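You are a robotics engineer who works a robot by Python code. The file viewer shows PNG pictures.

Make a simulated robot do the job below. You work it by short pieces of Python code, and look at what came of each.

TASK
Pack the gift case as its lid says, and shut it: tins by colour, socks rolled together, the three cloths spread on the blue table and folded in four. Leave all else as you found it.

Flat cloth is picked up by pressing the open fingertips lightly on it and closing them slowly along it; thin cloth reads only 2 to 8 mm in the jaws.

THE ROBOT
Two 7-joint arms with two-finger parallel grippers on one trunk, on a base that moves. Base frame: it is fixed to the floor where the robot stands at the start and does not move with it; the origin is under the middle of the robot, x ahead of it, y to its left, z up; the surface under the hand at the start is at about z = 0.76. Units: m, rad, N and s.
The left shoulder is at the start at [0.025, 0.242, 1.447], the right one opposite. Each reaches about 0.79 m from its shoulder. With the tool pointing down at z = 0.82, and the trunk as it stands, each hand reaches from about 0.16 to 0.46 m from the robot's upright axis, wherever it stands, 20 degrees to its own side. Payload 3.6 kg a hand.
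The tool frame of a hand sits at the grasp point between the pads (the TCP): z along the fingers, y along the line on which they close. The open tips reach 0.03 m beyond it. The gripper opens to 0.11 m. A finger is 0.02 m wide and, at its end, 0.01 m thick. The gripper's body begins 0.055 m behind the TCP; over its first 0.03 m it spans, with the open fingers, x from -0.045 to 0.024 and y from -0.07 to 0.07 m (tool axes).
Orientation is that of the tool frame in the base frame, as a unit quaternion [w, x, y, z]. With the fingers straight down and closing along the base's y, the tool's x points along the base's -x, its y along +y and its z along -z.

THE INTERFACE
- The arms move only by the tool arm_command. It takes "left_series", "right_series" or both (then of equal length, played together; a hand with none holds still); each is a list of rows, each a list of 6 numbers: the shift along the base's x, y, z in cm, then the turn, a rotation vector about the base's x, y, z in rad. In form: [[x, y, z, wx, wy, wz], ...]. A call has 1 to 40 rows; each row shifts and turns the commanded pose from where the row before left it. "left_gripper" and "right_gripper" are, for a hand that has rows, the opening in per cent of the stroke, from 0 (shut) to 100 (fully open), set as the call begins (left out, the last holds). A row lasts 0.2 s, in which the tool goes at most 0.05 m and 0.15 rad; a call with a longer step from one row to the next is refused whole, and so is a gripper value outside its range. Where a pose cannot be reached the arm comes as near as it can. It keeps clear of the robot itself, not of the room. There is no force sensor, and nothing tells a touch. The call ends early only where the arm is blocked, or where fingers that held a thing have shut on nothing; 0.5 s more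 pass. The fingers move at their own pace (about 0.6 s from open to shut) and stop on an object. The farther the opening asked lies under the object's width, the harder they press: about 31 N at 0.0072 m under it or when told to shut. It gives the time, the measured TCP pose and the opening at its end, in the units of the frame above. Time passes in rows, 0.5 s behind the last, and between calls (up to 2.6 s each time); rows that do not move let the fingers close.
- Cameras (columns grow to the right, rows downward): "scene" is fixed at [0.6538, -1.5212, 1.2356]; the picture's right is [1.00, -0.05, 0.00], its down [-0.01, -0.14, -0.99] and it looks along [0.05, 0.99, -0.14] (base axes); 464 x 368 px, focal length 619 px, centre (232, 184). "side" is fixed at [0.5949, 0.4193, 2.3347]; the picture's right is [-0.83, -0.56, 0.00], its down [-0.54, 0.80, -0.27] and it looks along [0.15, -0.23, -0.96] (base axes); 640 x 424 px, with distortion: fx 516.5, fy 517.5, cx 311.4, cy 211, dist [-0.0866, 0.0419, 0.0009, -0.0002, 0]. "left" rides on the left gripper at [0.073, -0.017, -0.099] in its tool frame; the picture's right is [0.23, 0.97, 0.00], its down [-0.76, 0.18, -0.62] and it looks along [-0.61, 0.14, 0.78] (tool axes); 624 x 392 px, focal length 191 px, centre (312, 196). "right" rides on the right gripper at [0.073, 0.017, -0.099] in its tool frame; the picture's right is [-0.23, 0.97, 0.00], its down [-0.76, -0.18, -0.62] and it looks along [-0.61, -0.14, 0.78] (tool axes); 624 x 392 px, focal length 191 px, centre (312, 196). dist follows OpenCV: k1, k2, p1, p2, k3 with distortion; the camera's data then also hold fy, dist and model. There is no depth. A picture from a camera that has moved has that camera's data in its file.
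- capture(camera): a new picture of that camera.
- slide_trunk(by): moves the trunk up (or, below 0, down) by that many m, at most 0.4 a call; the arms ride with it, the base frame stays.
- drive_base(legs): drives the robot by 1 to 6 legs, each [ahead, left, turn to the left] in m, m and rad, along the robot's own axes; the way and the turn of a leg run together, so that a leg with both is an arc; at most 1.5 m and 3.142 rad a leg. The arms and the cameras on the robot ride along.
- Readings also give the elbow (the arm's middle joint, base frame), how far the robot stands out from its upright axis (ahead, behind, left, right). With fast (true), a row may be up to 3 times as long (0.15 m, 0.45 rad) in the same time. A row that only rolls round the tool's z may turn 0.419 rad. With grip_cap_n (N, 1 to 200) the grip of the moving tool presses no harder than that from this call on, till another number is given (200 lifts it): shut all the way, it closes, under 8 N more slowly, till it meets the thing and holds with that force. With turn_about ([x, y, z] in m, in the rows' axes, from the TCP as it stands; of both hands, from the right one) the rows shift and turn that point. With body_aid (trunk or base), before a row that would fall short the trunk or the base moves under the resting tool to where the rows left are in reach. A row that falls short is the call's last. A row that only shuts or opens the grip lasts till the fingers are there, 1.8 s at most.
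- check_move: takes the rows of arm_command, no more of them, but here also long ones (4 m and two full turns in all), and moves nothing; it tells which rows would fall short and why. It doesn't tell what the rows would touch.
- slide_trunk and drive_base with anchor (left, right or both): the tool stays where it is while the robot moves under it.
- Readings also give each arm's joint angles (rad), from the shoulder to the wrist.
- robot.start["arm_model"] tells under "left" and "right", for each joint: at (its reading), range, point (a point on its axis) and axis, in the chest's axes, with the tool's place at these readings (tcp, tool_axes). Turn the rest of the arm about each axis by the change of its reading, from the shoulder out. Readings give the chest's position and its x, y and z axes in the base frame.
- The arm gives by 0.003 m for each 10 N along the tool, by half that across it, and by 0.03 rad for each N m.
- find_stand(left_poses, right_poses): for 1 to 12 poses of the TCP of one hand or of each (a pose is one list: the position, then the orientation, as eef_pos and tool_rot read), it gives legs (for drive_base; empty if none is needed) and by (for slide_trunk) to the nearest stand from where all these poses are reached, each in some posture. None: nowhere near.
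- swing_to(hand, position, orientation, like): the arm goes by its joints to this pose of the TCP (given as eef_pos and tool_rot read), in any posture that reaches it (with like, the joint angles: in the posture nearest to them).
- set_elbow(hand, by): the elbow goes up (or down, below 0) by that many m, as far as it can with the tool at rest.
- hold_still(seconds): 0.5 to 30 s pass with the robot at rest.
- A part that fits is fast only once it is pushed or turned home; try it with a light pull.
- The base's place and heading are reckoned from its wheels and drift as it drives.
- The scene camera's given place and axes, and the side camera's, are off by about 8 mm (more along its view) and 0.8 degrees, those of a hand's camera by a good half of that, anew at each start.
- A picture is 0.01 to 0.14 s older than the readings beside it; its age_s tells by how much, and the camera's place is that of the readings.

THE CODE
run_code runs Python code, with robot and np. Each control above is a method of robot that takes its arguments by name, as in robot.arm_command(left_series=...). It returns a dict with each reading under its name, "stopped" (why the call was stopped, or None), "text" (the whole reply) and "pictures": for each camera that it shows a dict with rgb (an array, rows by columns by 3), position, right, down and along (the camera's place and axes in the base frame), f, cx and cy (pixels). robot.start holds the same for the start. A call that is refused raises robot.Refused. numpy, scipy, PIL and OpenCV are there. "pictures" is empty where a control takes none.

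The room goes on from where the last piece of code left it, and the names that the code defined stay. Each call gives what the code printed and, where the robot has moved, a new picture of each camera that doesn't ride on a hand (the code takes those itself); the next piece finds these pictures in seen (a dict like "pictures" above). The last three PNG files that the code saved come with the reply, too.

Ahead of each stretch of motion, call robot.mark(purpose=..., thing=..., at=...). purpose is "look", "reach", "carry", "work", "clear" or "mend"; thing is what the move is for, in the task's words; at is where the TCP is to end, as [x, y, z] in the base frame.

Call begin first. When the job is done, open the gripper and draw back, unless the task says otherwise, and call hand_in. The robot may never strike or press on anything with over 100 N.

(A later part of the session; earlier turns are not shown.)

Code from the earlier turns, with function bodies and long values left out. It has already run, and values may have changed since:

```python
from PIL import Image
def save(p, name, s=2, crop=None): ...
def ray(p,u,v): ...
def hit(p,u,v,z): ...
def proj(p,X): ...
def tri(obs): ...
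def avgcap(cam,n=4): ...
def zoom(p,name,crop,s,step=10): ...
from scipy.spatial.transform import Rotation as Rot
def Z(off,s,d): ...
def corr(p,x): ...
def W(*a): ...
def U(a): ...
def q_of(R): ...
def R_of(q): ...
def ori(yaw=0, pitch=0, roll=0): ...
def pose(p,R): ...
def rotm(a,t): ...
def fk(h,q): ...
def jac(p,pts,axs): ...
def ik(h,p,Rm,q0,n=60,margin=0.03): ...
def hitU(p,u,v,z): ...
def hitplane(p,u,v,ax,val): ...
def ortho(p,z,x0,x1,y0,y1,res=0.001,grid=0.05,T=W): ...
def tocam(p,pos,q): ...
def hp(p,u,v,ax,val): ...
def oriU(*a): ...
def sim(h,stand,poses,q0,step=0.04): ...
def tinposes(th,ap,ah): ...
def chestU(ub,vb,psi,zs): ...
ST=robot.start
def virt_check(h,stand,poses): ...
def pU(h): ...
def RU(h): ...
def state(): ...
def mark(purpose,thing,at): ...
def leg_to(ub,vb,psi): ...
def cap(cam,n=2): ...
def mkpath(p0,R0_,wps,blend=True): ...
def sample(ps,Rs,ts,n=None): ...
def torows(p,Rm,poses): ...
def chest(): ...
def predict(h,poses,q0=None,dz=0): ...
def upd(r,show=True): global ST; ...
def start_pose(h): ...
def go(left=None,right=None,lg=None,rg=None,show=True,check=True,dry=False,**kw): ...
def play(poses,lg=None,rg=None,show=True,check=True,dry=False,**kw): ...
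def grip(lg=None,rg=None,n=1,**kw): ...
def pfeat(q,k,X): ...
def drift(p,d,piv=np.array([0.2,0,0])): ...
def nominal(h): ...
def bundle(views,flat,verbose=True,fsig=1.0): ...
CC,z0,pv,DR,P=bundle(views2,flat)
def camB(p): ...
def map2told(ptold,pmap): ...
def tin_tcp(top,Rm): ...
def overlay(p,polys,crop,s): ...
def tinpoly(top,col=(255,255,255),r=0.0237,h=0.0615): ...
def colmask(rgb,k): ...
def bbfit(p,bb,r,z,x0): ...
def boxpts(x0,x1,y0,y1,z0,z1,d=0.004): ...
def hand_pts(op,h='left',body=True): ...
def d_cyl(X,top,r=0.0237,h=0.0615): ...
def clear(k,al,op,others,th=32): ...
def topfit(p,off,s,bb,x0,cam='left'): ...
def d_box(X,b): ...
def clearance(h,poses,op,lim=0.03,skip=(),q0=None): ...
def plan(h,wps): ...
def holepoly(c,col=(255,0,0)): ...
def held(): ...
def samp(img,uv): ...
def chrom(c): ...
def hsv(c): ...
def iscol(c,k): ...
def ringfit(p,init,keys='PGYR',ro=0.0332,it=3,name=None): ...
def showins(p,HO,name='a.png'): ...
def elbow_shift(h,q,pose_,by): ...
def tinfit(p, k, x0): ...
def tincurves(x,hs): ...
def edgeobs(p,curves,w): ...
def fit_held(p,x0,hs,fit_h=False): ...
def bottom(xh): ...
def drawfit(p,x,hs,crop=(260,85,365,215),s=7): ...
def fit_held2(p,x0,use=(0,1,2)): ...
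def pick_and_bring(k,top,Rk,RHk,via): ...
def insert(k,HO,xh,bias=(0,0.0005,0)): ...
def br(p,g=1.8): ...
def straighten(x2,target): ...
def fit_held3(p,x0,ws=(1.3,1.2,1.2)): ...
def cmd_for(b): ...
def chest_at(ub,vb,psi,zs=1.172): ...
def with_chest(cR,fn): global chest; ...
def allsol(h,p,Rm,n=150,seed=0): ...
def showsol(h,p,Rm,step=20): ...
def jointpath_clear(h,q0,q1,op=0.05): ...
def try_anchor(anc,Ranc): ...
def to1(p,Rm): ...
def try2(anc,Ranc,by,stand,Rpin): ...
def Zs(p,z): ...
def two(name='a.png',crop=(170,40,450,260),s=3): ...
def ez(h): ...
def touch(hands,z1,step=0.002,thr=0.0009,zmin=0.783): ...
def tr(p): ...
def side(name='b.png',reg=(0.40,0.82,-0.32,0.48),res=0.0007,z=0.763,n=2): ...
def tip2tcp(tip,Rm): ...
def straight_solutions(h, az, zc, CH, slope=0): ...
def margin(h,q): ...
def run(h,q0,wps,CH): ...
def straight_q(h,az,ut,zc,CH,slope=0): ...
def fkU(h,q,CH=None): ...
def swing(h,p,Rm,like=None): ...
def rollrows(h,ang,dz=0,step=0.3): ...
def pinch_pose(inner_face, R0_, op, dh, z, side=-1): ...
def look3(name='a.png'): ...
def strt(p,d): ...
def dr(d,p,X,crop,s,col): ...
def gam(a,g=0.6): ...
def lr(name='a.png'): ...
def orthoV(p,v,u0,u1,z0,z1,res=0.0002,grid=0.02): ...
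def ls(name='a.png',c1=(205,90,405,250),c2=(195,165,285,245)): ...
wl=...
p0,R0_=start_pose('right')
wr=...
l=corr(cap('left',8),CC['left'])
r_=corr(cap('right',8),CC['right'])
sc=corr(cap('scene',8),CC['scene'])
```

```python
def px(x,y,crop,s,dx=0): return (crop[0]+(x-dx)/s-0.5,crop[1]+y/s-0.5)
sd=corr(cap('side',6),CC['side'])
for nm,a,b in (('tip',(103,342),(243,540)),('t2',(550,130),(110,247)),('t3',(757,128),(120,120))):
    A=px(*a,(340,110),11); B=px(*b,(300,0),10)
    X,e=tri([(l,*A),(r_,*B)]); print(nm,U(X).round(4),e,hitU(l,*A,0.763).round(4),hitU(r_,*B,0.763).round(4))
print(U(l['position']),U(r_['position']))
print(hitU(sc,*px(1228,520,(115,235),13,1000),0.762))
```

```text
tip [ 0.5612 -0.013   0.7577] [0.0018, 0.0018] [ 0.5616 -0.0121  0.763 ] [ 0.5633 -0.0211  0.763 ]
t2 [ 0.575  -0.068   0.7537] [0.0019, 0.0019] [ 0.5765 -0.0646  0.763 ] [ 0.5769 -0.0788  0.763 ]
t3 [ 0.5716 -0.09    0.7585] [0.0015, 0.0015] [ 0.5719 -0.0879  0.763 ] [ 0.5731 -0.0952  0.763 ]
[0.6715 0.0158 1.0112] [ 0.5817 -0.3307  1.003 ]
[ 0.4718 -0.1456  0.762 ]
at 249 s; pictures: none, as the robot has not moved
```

```python
def vec(az): return np.array([np.cos(np.radians(az)),np.sin(np.radians(az)),0.])
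def pinch_at(tip,az_in,depth,yaw,op,dh,ztip,pitch=0):
    """tip: (u,v) of the cloth's corner/edge, az_in: direction into the cloth; inner finger's face at depth. returns pose, side"""
    R0_=oriU(yaw,pitch,0); d=vec(az_in); sd_=1 if R0_[:,1]@d>0 else -1
    assert abs(R0_[:,1]@d)>0.9
    p,Rm=pinch_pose(np.r_[tip[:2],0]+depth*d,R0_,op,dh,ztip,side=sd_); return p,Rm,sd_
def close_still(hs,sides,cap_=7,extra=2,lift=0.0):
    """shut slowly while the inner finger rests"""
    n=int(np.ceil(max(ST[h+'_opening'] for h in hs)/0.00264))+extra; P={}
    for h in hs:
        p,Rm=start_pose(h); op=ST[h+'_opening']-0.003; y=Rm[:,1].copy(); y[2]=0; y/=np.linalg.norm(y)
        P[h]=[(p+sides[h]*y*min(0.00132*i,op/2)+[0,0,lift*min(1,0.00264*i/op)],Rm) for i in range(1,n+1)]
    return play(P,0.0 if 'left' in hs else None,0.0 if 'right' in hs else None,check=False,grip_cap_n=cap_)
pP,RP,sP=pinch_at([0.5616,-0.012],218,0.027,-232,0.033,0.002,0.7635)
print(pP,RP[:,2],sP)
mark('reach','cloths',pP)
go(left=[(pP+[0,0,0.04],RP,0.02),(pP+[0,0,0.008],RP,0.008)],lg=0.033,show=False); e0=ez('left')
l=corr(cap('left',2),CC['left']); a1=zoom(l,None,(250,100,400,230),6)
go(left=[(pP+[0,0,-0.001],RP,0.003)]); print(e0,ez('left'))
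l=corr(cap('left',2),CC['left']); Image.fromarray(np.hstack([a1,zoom(l,None,(250,100,400,230),6)])).save('a.png')
```

```text
[ 0.5544 -0.0177  0.7927] [-0.035  -0.0274 -0.999 ] 1
left err mm [-1.5 -0.3  0.7] rot [-0.002  0.     0.003]
t 252.3 base [ 0.1876 -0.1346] 2.0 chest [ 0.2473 -0.1318  1.1715] out [0.46, 0.31, 0.43, 0.55]
  left [ 0.5529 -0.018   0.7924] z [-0.04 -0.03 -1.  ] y [-0.79 -0.62  0.05] open 0.0333 elbow [0.54 0.24 1.13] q [ 1.66  0.46 -2.14  2.   -2.21  1.22  0.36]
  right [ 0.599  -0.2093  0.9986] z [ 0.    0.76 -0.64] y [-1.  0. -0.] open 0.0501 elbow [ 0.46 -0.6   1.05] q [ 1.06  0.91 -0.94  2.19  1.99 -1.24 -0.13]
-3.702239065206392e-05 0.00066297760934797
at 252 s; pictures: scene, side, a.png
```

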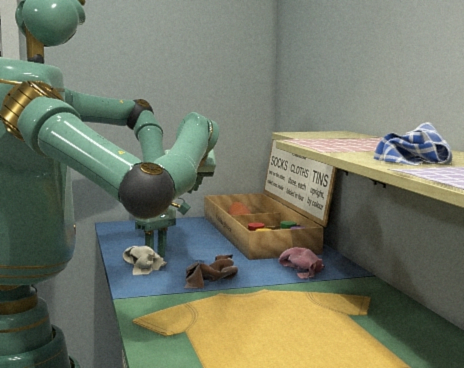

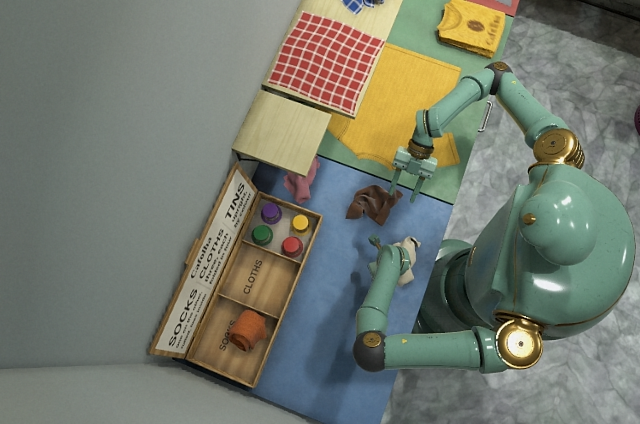

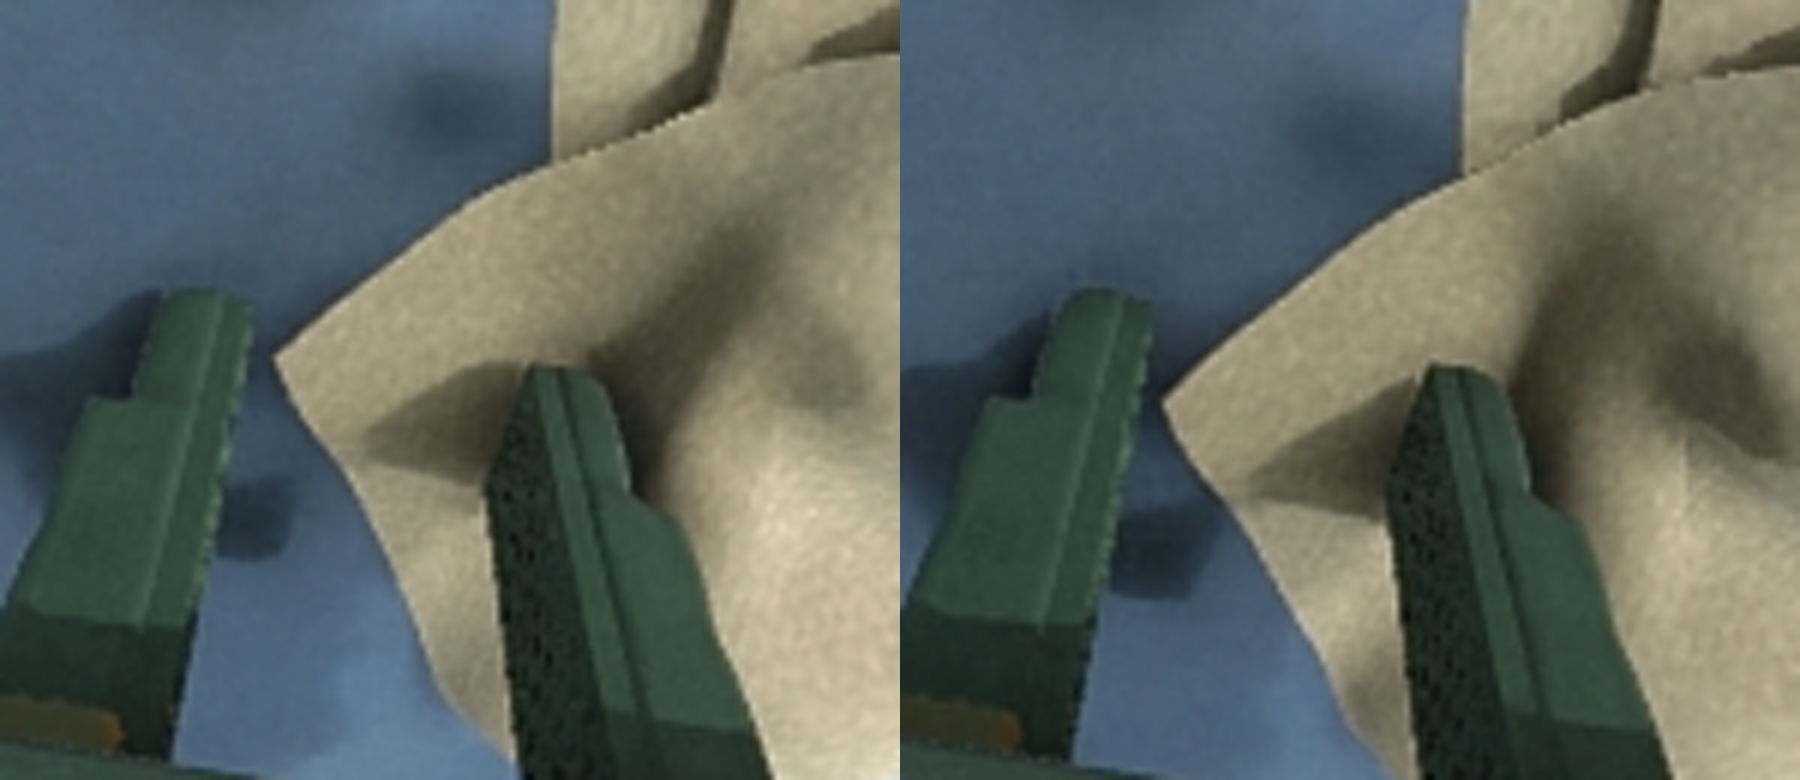

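```python
mark('work','cloths',pP+0.015*vec(218))
go(left=[(pP+[0,0,-0.0017],RP,0.003)],show=False,check=False); print(ez('left'))
close_still(['left'],{'left':sP})
l=corr(cap('left',2),CC['left']); Image.fromarray(zoom(l,None,(250,100,400,230),6)).save('a.png')
```

```text
0.001362977609348004
left err mm [-0.3 -0.1  1.8] rot [-0.005 -0.     0.001]
t 255.8 base [ 0.1876 -0.1346] 2.0 chest [ 0.2472 -0.1318  1.1715] out [0.46, 0.31, 0.42, 0.55]
  left [ 0.5422 -0.027   0.7928] z [-0.03 -0.03 -1.  ] y [-0.79 -0.62  0.05] open 0.0024 elbow [0.54 0.23 1.13] q [ 1.65  0.44 -2.13  2.02 -2.24  1.23  0.4 ]
  right [ 0.599  -0.2091  0.9986] z [ 0.    0.76 -0.64] y [-1.  0. -0.] open 0.0501 elbow [ 0.46 -0.6   1.05] q [ 1.06  0.91 -0.94  2.19  1.99 -1.24 -0.13]
at 256 s; pictures: scene, side, a.png
```

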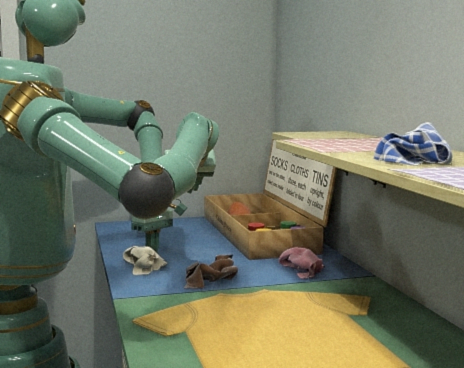

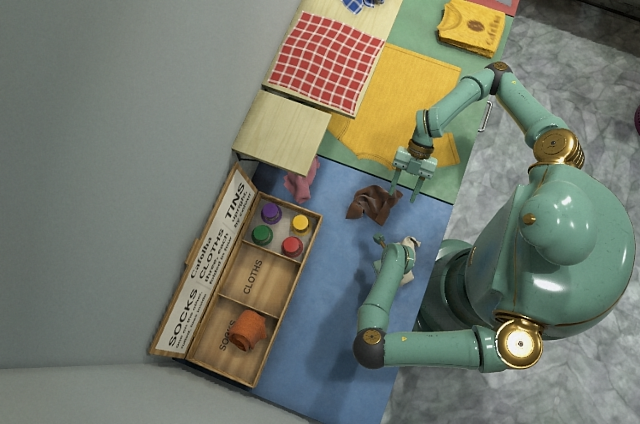

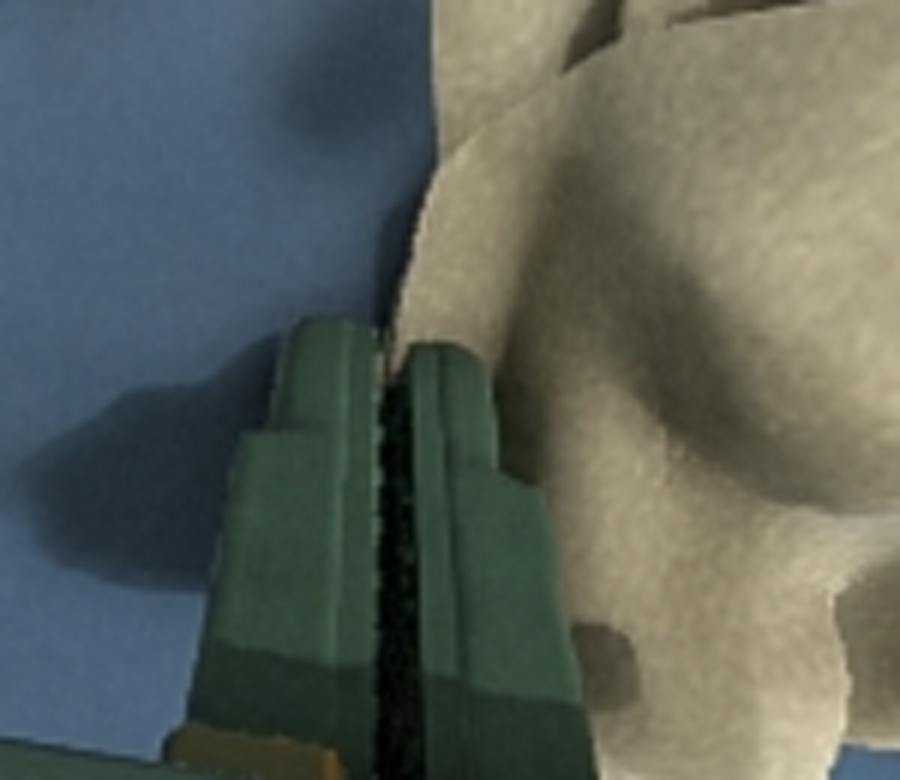

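```python
p0,R0_=start_pose('left')
w=[(p0+[0,0.003,0.03],None,0.01),([0.575,0.01,0.95],oriU(-190,0,0),0.03),([0.62,0.04,1.19],oriU(-110,0,0),0.03)]
o=clearance('left',plan('left',w),0.01); print('elbow v max',max(x[2][3][1] for x in o))
mark('carry','cloths',[0.62,0.04,1.19])
go(left=w,lg=0,grip_cap_n=15)
def hang(name='a.png'):
    l=corr(cap('left',3),CC['left']); r_=corr(cap('right',3),CC['right']); sc=corr(cap('scene',3),CC['scene'])
    Image.fromarray(np.hstack([zoom(l,None,(230,60,400,250),4),zoom(r_,None,(230,40,400,230),4),zoom(sc,None,(125,85,225,275),4)])).save(name); return l,r_,sc
l,r_,sc=hang()
```

```text
left 19 rows; ik err 0.0002 end q [ 2.36  0.64 -1.7   1.77 -1.76  2.13  1.59] elbow [0.47 0.28 1.32] {('table', 'hand'): (0.011, 0)}
elbow v max 0.2942558365865007
left err mm [-0.2  0.3  0.9] rot [ 0.    -0.004 -0.002]
t 260.2 base [ 0.1876 -0.1346] 2.0 chest [ 0.2475 -0.1315  1.171 ] out [0.5, 0.31, 0.47, 0.55]
  left [0.6198 0.0403 1.1909] z [ 0.  0. -1.] y [ 0.94 -0.34  0.  ] open 0.0021 elbow [0.47 0.28 1.33] q [ 2.37  0.64 -1.7   1.78 -1.75  2.12  1.59]
  right [ 0.5991 -0.2089  0.9984] z [ 0.    0.76 -0.64] y [-1.  0. -0.] open 0.0501 elbow [ 0.46 -0.6   1.05] q [ 1.06  0.91 -0.94  2.19  1.99 -1.24 -0.13]
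at 263 s; pictures: scene, side, a.png
```

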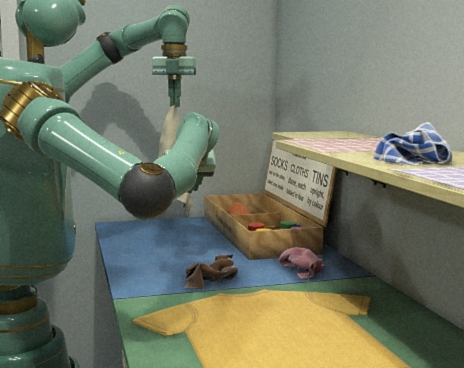

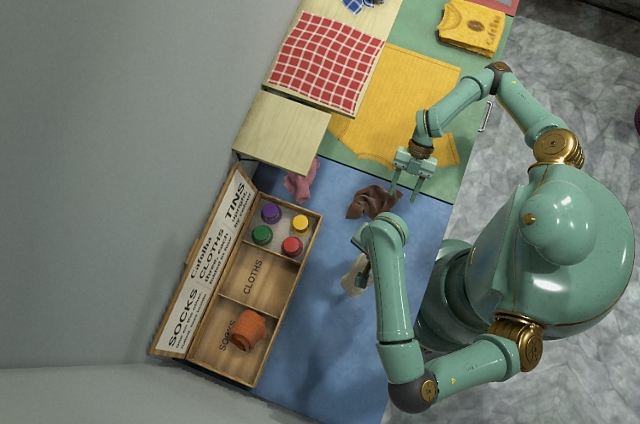

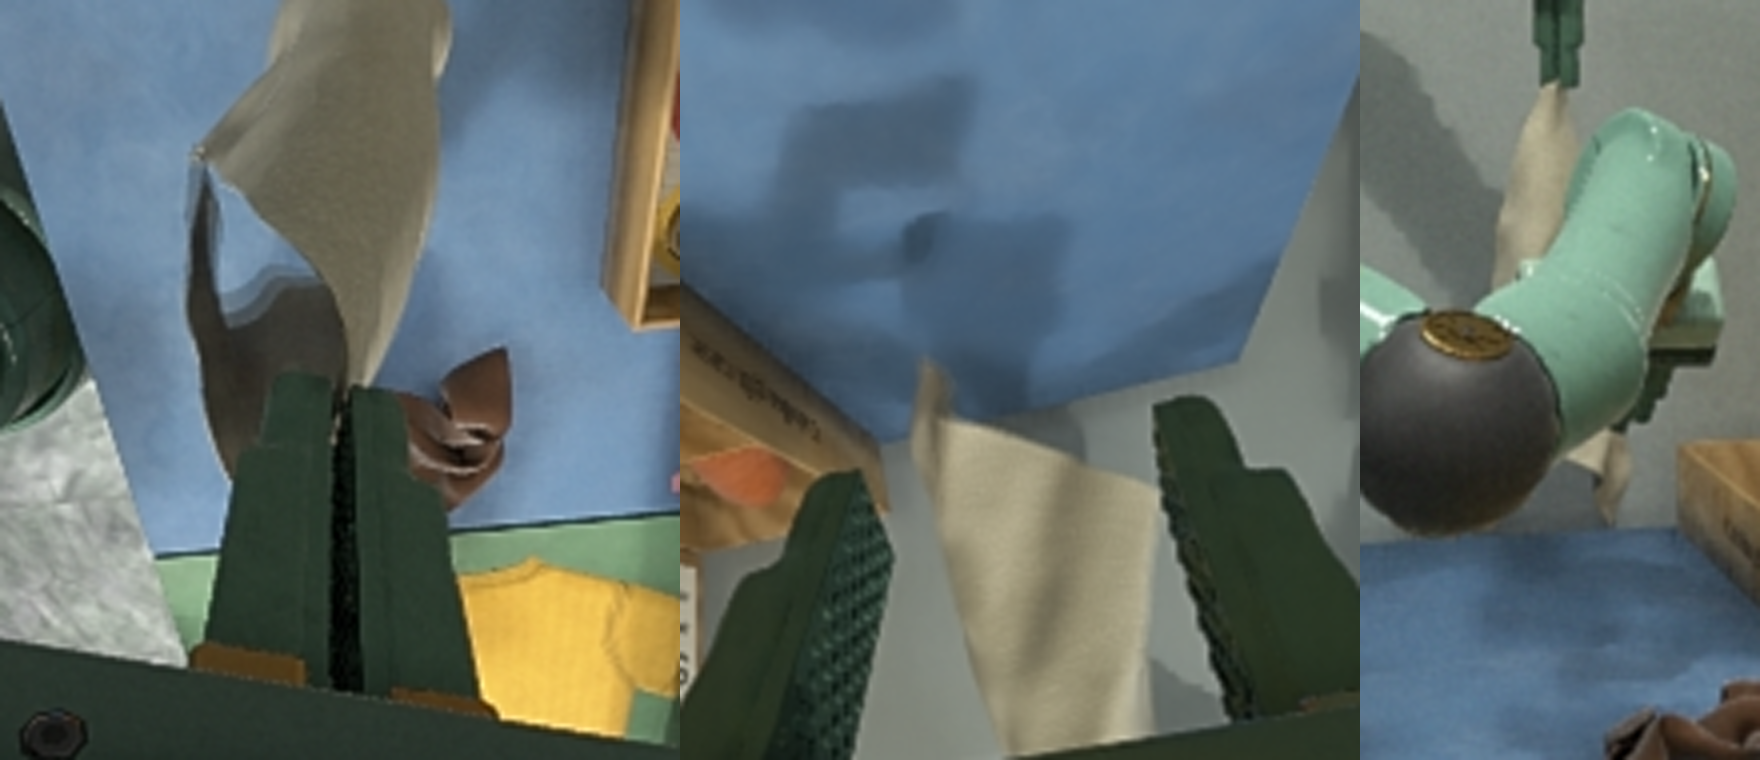

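```python
l=corr(cap('left',4),CC['left']); r_=corr(cap('right',4),CC['right']); sd=corr(cap('side',4),CC['side'])
Image.fromarray(np.hstack([gam(zoom(l,None,(255,20,375,200),7),0.8),gam(zoom(sd,None,(335,245,385,305),21),0.8)])).save('a.png')
Image.fromarray(zoom(r_,None,(270,110,390,240),8)).save('b.png')
print(U(l['position']),U(r_['position']),U(sd['position']))
```

```text
[0.6276 0.1135 1.2914] [ 0.5811 -0.3306  1.003 ] [0.6667 0.2885 2.347 ]
at 263 s; pictures: a.png, b.png
```

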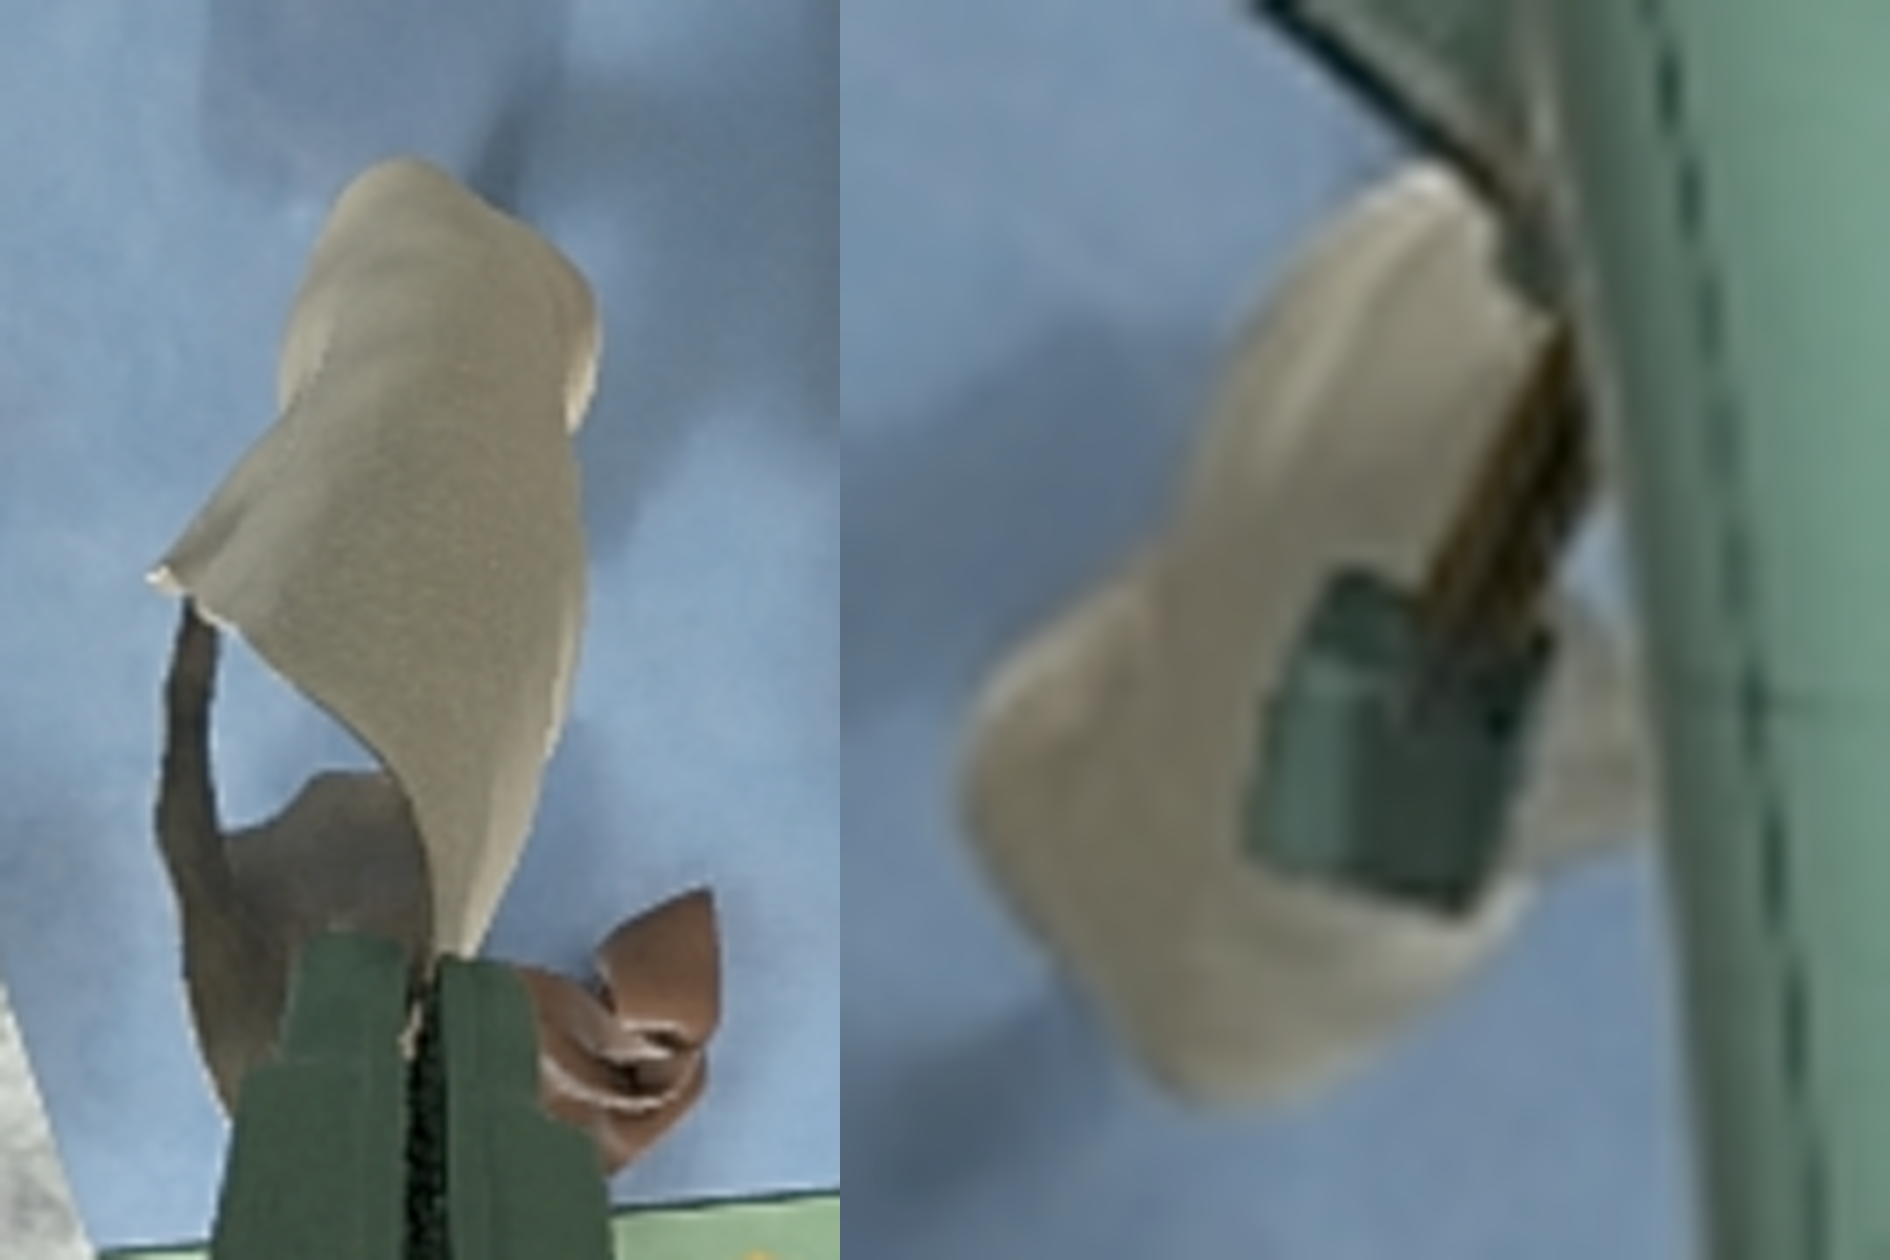

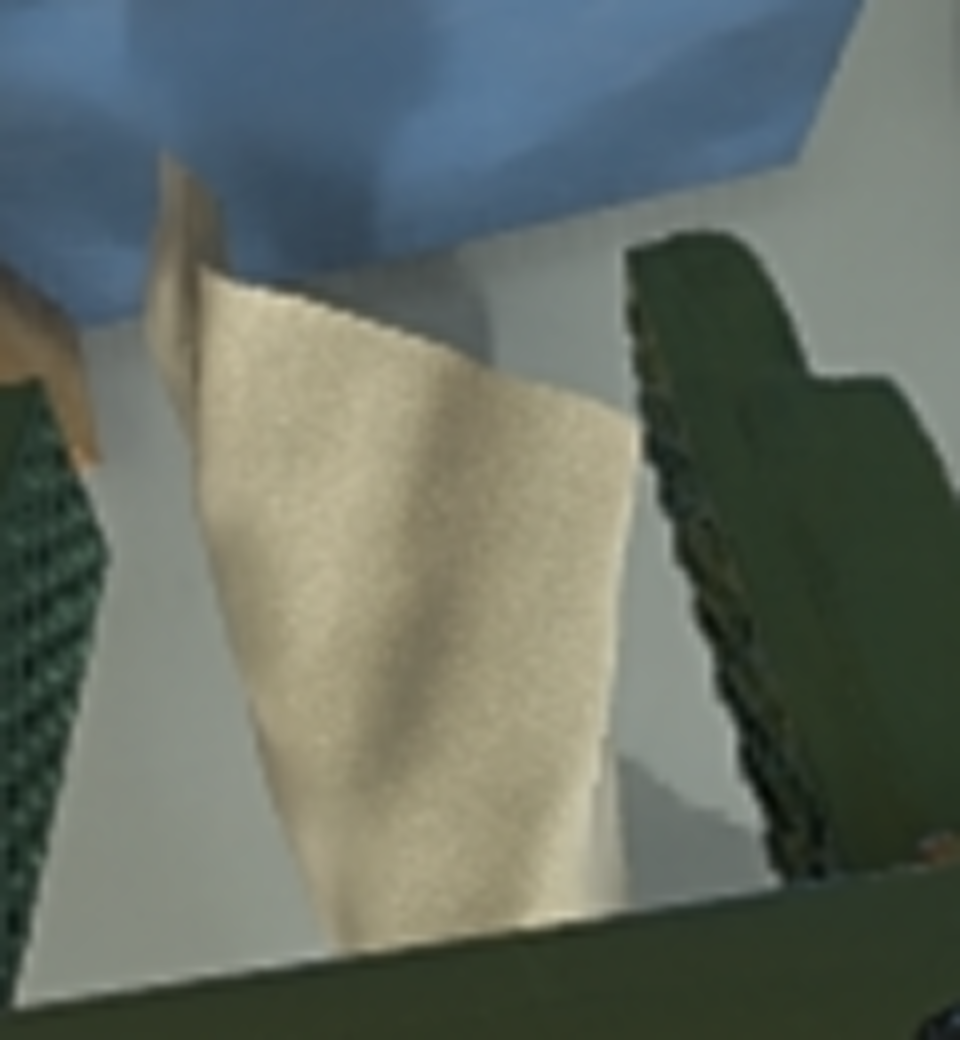

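```python
sc=corr(cap('scene',4),CC['scene'])
A0=pU('left')+[0,0,-0.03]
X,e=tri([(r_,*px(168,152,(270,110),8)),(sc,*px(1612,522,(125,85),4,1360))]); print('C',U(X),e,np.linalg.norm(U(X)-A0))
for nm,a in(('D',(150,577)),('B',(190,597))):
    X,e=tri([(r_,*px(638,428,(270,110),8)),(l,*px(*a,(255,20),7))]); print(nm,U(X),e,np.linalg.norm(U(X)-A0))
Image.fromarray(ortho(l,0.96,0.52,0.72,-0.06,0.18,res=0.00025,grid=0.02)).save('a.png')
Image.fromarray(ortho(sd,0.94,0.52,0.72,-0.06,0.18,res=0.00025,grid=0.02)).save('b.png')
```

```text
C [ 0.6345 -0.0396  0.8801] [0.0015, 0.0015] 0.2923227437666252
D [0.5532 0.0442 0.9368] [0.0032, 0.0032] 0.23380428735988443
B [0.5578 0.0383 0.9372] [0.0073, 0.0073] 0.23215467252325347
at 263 s; pictures: a.png, b.png
```

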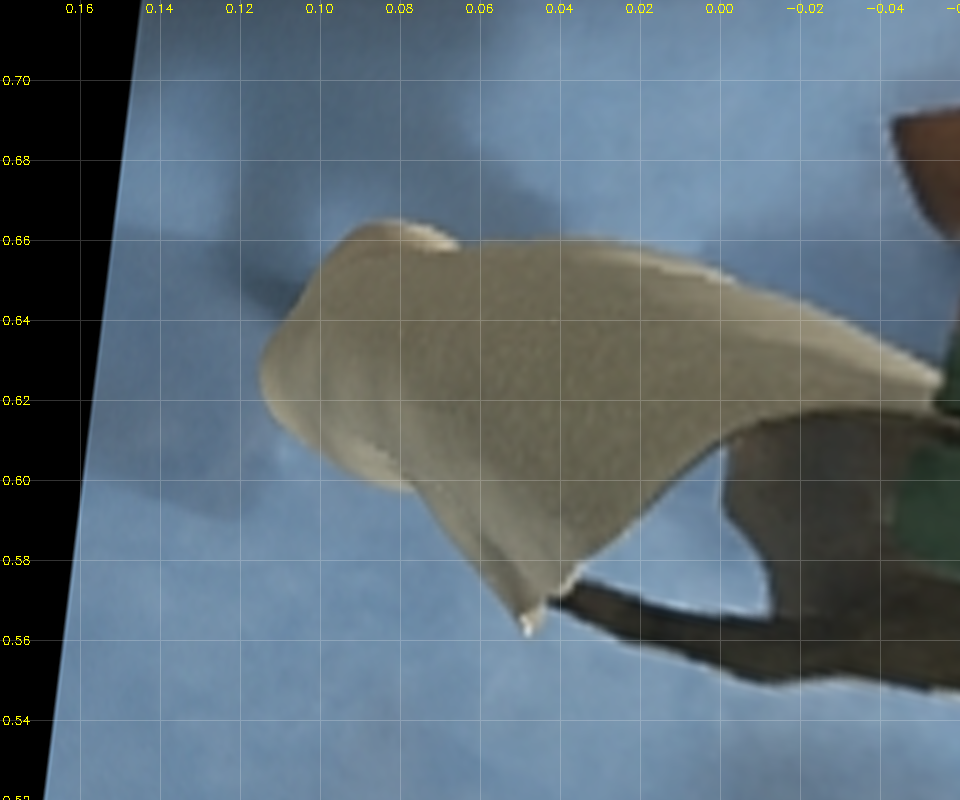

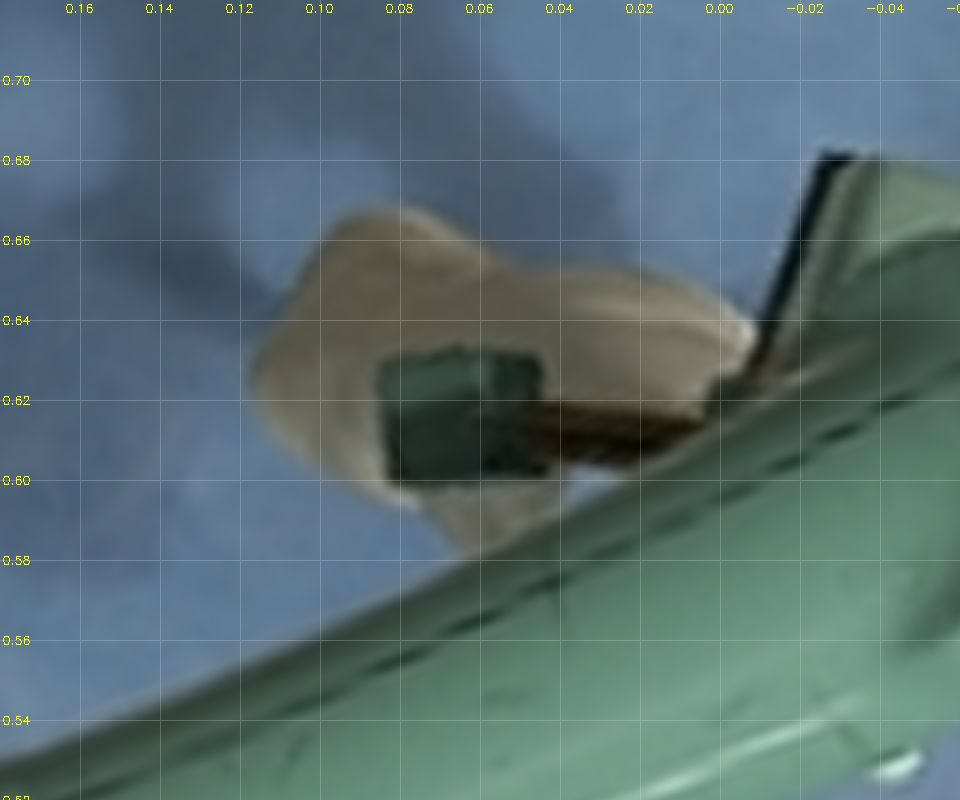

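```python
S0=np.array([0.72,0.21,0]); dD=vec(235); Rl=oriU(-230,0,0)
w=[([0.67,0.13,1.175],oriU(-170,0,0),0.02),(S0+[0,0,1.135],Rl,0.02)]
w2=[(S0+0.02*dD+[0,0,1.10],Rl,0.012),(S0+0.06*dD+[0,0,1.07],Rl,0.012),(S0+0.12*dD+[0,0,1.01],Rl,0.014)]
o=clearance('left',plan('left',w+w2),0.01); print('elbow v max',max(x[2][3][1] for x in o))
mark('work','cloths',S0+0.35*dD+[0,0,0.80])
go(left=w+w2)
def view3(name='a.png',reg=(0.42,0.80,-0.14,0.30)):
    l=corr(cap('left',2),CC['left']); r_=corr(cap('right',2),CC['right']); sd=corr(cap('side',3),CC['side'])
    Image.fromarray(np.hstack([zoom(l,None,(180,30,460,250),3),zoom(r_,None,(180,30,460,250),3)])).save(name)
    Image.fromarray(ortho(sd,0.762,*reg,res=0.0006)).save('b.png'); return l,r_,sd
l,r_,sd=view3()
```

```text
left 30 rows; ik err 0.0 end q [ 2.13  0.83 -1.97  1.91 -1.86  1.66 -0.4 ] elbow [0.47 0.33 1.25] {}
elbow v max 0.3340016609515775
left err mm [-0.3 -0.4  0.7] rot [-0.005  0.003  0.002]
t 268.9 base [ 0.1876 -0.1346] 2.0 chest [ 0.2477 -0.1315  1.1703] out [0.56, 0.31, 0.53, 0.55]
  left [0.6508 0.1113 1.0107] z [-0.   -0.01 -1.  ] y [-0.76 -0.64  0.01] open 0.0021 elbow [0.47 0.33 1.25] q [ 2.14  0.83 -1.98  1.92 -1.85  1.66 -0.4 ]
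  right [ 0.5991 -0.2091  0.9986] z [ 0.    0.76 -0.64] y [-1.  0. -0.] open 0.0501 elbow [ 0.46 -0.6   1.05] q [ 1.06  0.91 -0.94  2.19  1.99 -1.24 -0.12]
at 270 s; pictures: scene, side, a.png, b.png
```

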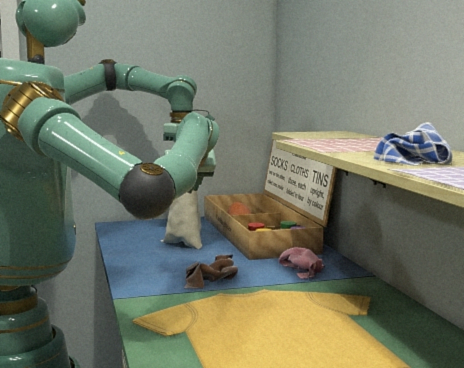

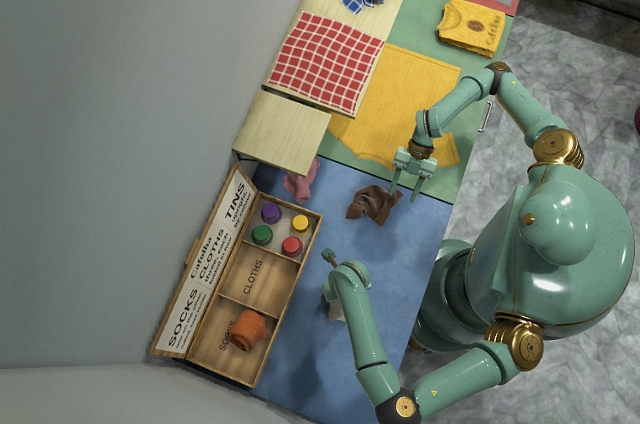

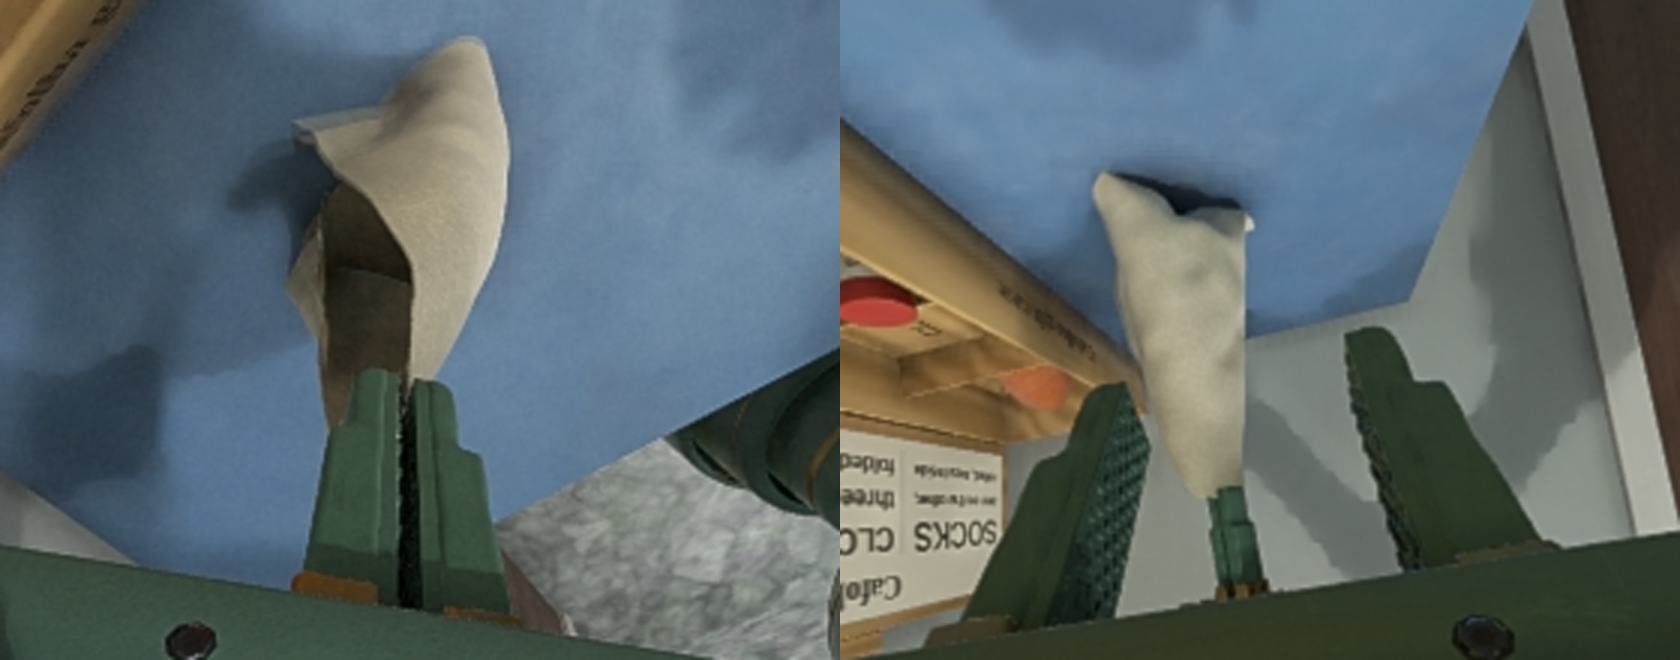

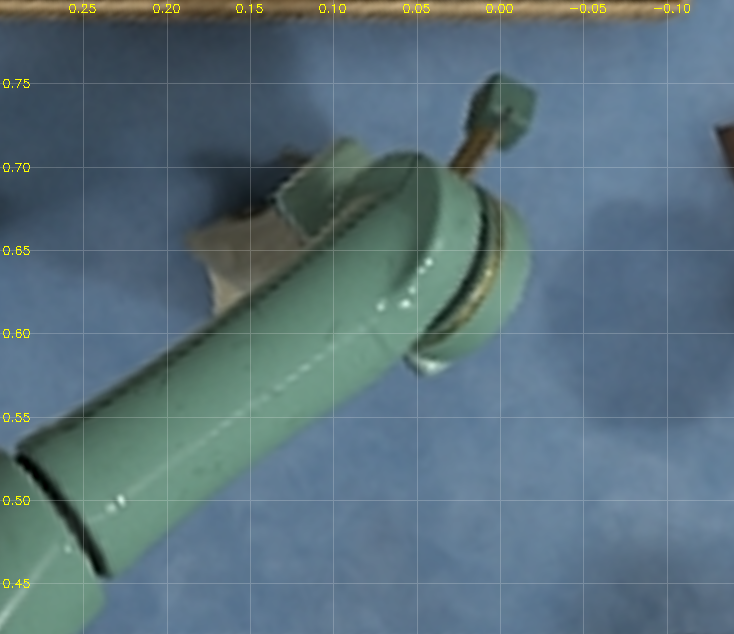

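```python
go(left=[(S0+0.24*dD+[0,0,0.915],Rl,0.014)])
l,r_,sd=view3()
```

```text
left err mm [-0.8 -1.1  0.4] rot [-0.004  0.005  0.002]
t 273.0 base [ 0.1876 -0.1346] 2.0 chest [ 0.2477 -0.1316  1.1703] out [0.48, 0.31, 0.47, 0.55]
  left [0.5815 0.0123 0.9154] z [-0. -0. -1.] y [-0.76 -0.64  0.01] open 0.0021 elbow [0.52 0.28 1.2 ] q [ 1.88  0.63 -1.95  2.13 -2.05  1.49  0.14]
  right [ 0.5991 -0.2092  0.9985] z [ 0.    0.76 -0.64] y [-1.  0. -0.] open 0.0501 elbow [ 0.46 -0.6   1.05] q [ 1.06  0.91 -0.94  2.19  1.99 -1.24 -0.12]
at 273 s; pictures: scene, side, a.png, b.png
```

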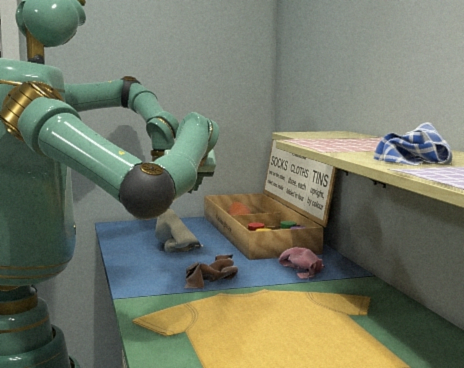

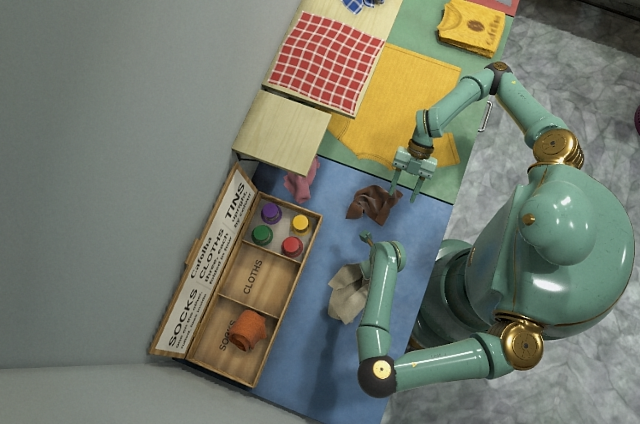

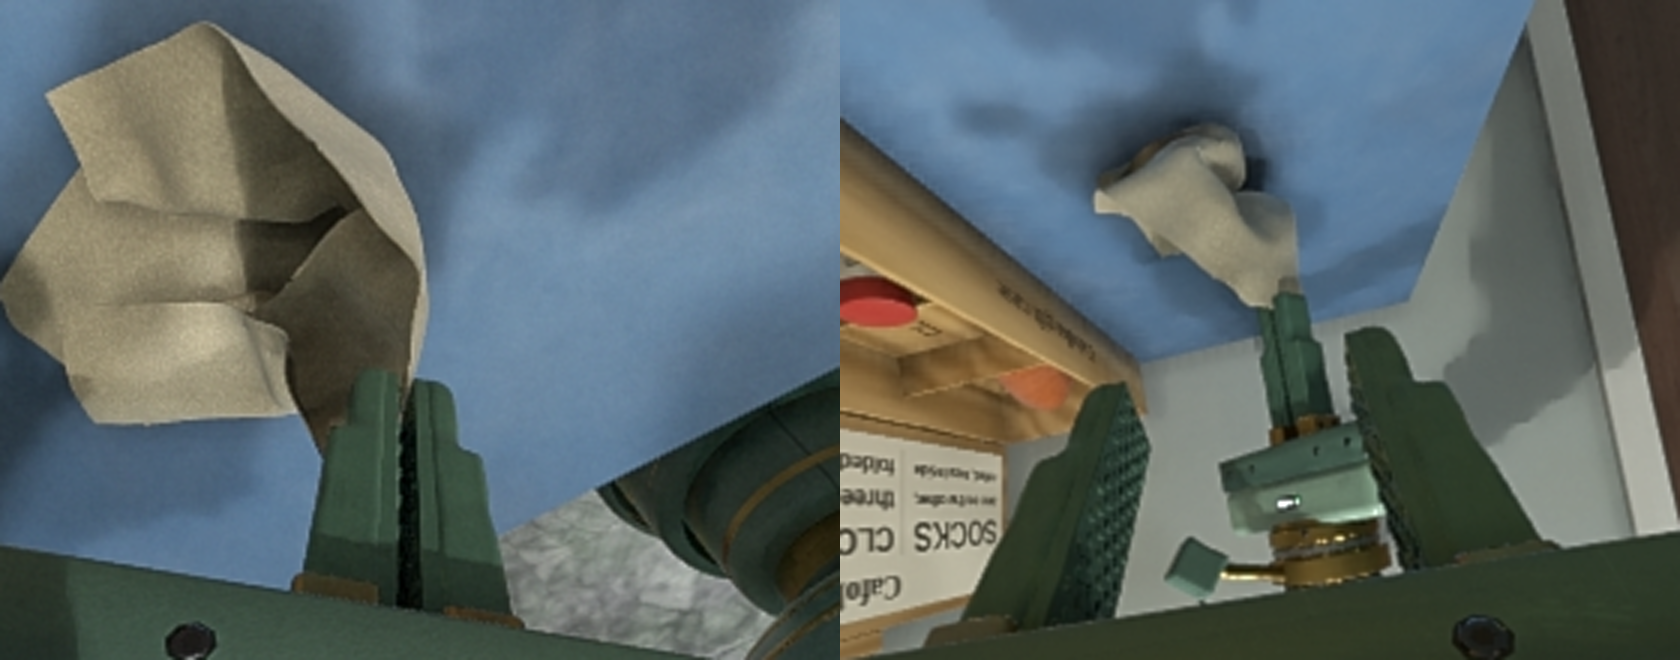

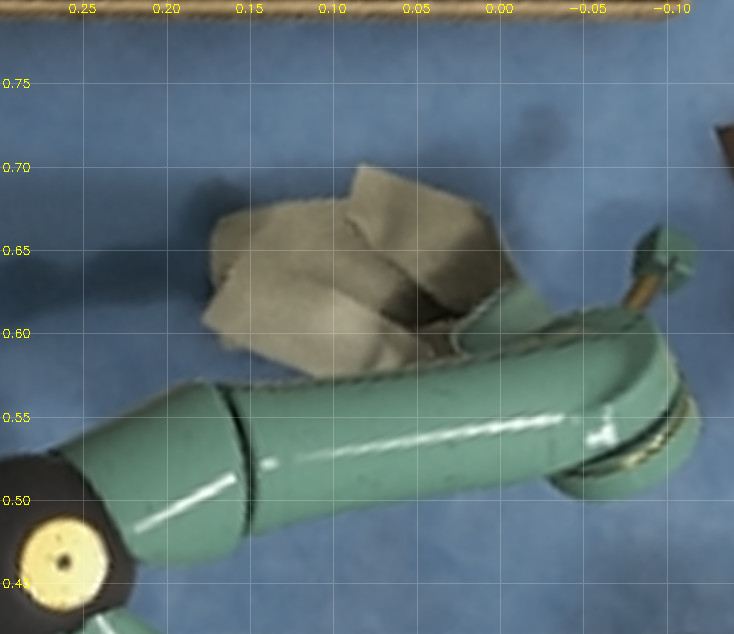

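```python
wl=[([0.535,-0.055,0.845],Rl,0.012),([0.505,-0.095,0.802],Rl,0.008)]
wr=[([0.58,-0.27,0.98],oriU(50,30,0),0.03),([0.54,-0.29,0.94],oriU(-5,0,0),0.03)]
for h,w in(('left',wl),('right',wr)): o=clearance(h,plan(h,w),0.03)
go(left=wl,right=wr,rg=0.033)
l,r_,sd=view3()
```

```text
left 18 rows; ik err 0.0002 end q [ 1.56  0.23 -2.03  2.03 -2.37  1.44  0.59] elbow [0.56 0.17 1.1 ] {('table', 'hand'): (0.013, 17)}
right 14 rows; ik err 0.0 end q [ 1.52  0.84 -1.49  2.37  2.07 -1.98  2.3 ] elbow [ 0.51 -0.58  1.12] {}
left err mm [-0.3 -1.8  1.6] rot [-0.006  0.001 -0.002]
right err mm [-1.2  0.4 -1.3] rot [-0.008  0.003  0.   ]
t 277.4 base [ 0.1876 -0.1346] 2.0 chest [ 0.2476 -0.1316  1.1703] out [0.45, 0.31, 0.36, 0.52]
  left [ 0.5047 -0.0968  0.8036] z [-0.   -0.01 -1.  ] y [-0.77 -0.64  0.01] open 0.0021 elbow [0.56 0.17 1.1 ] q [ 1.56  0.23 -2.02  2.04 -2.38  1.44  0.59]
  right [ 0.5388 -0.2896  0.9387] z [-0.   -0.01 -1.  ] y [ 0.09  1.   -0.01] open 0.0324 elbow [ 0.51 -0.58  1.13] q [ 1.55  0.84 -1.52  2.38  2.06 -1.96  2.3 ]
at 277 s; pictures: scene, side, a.png, b.png
```

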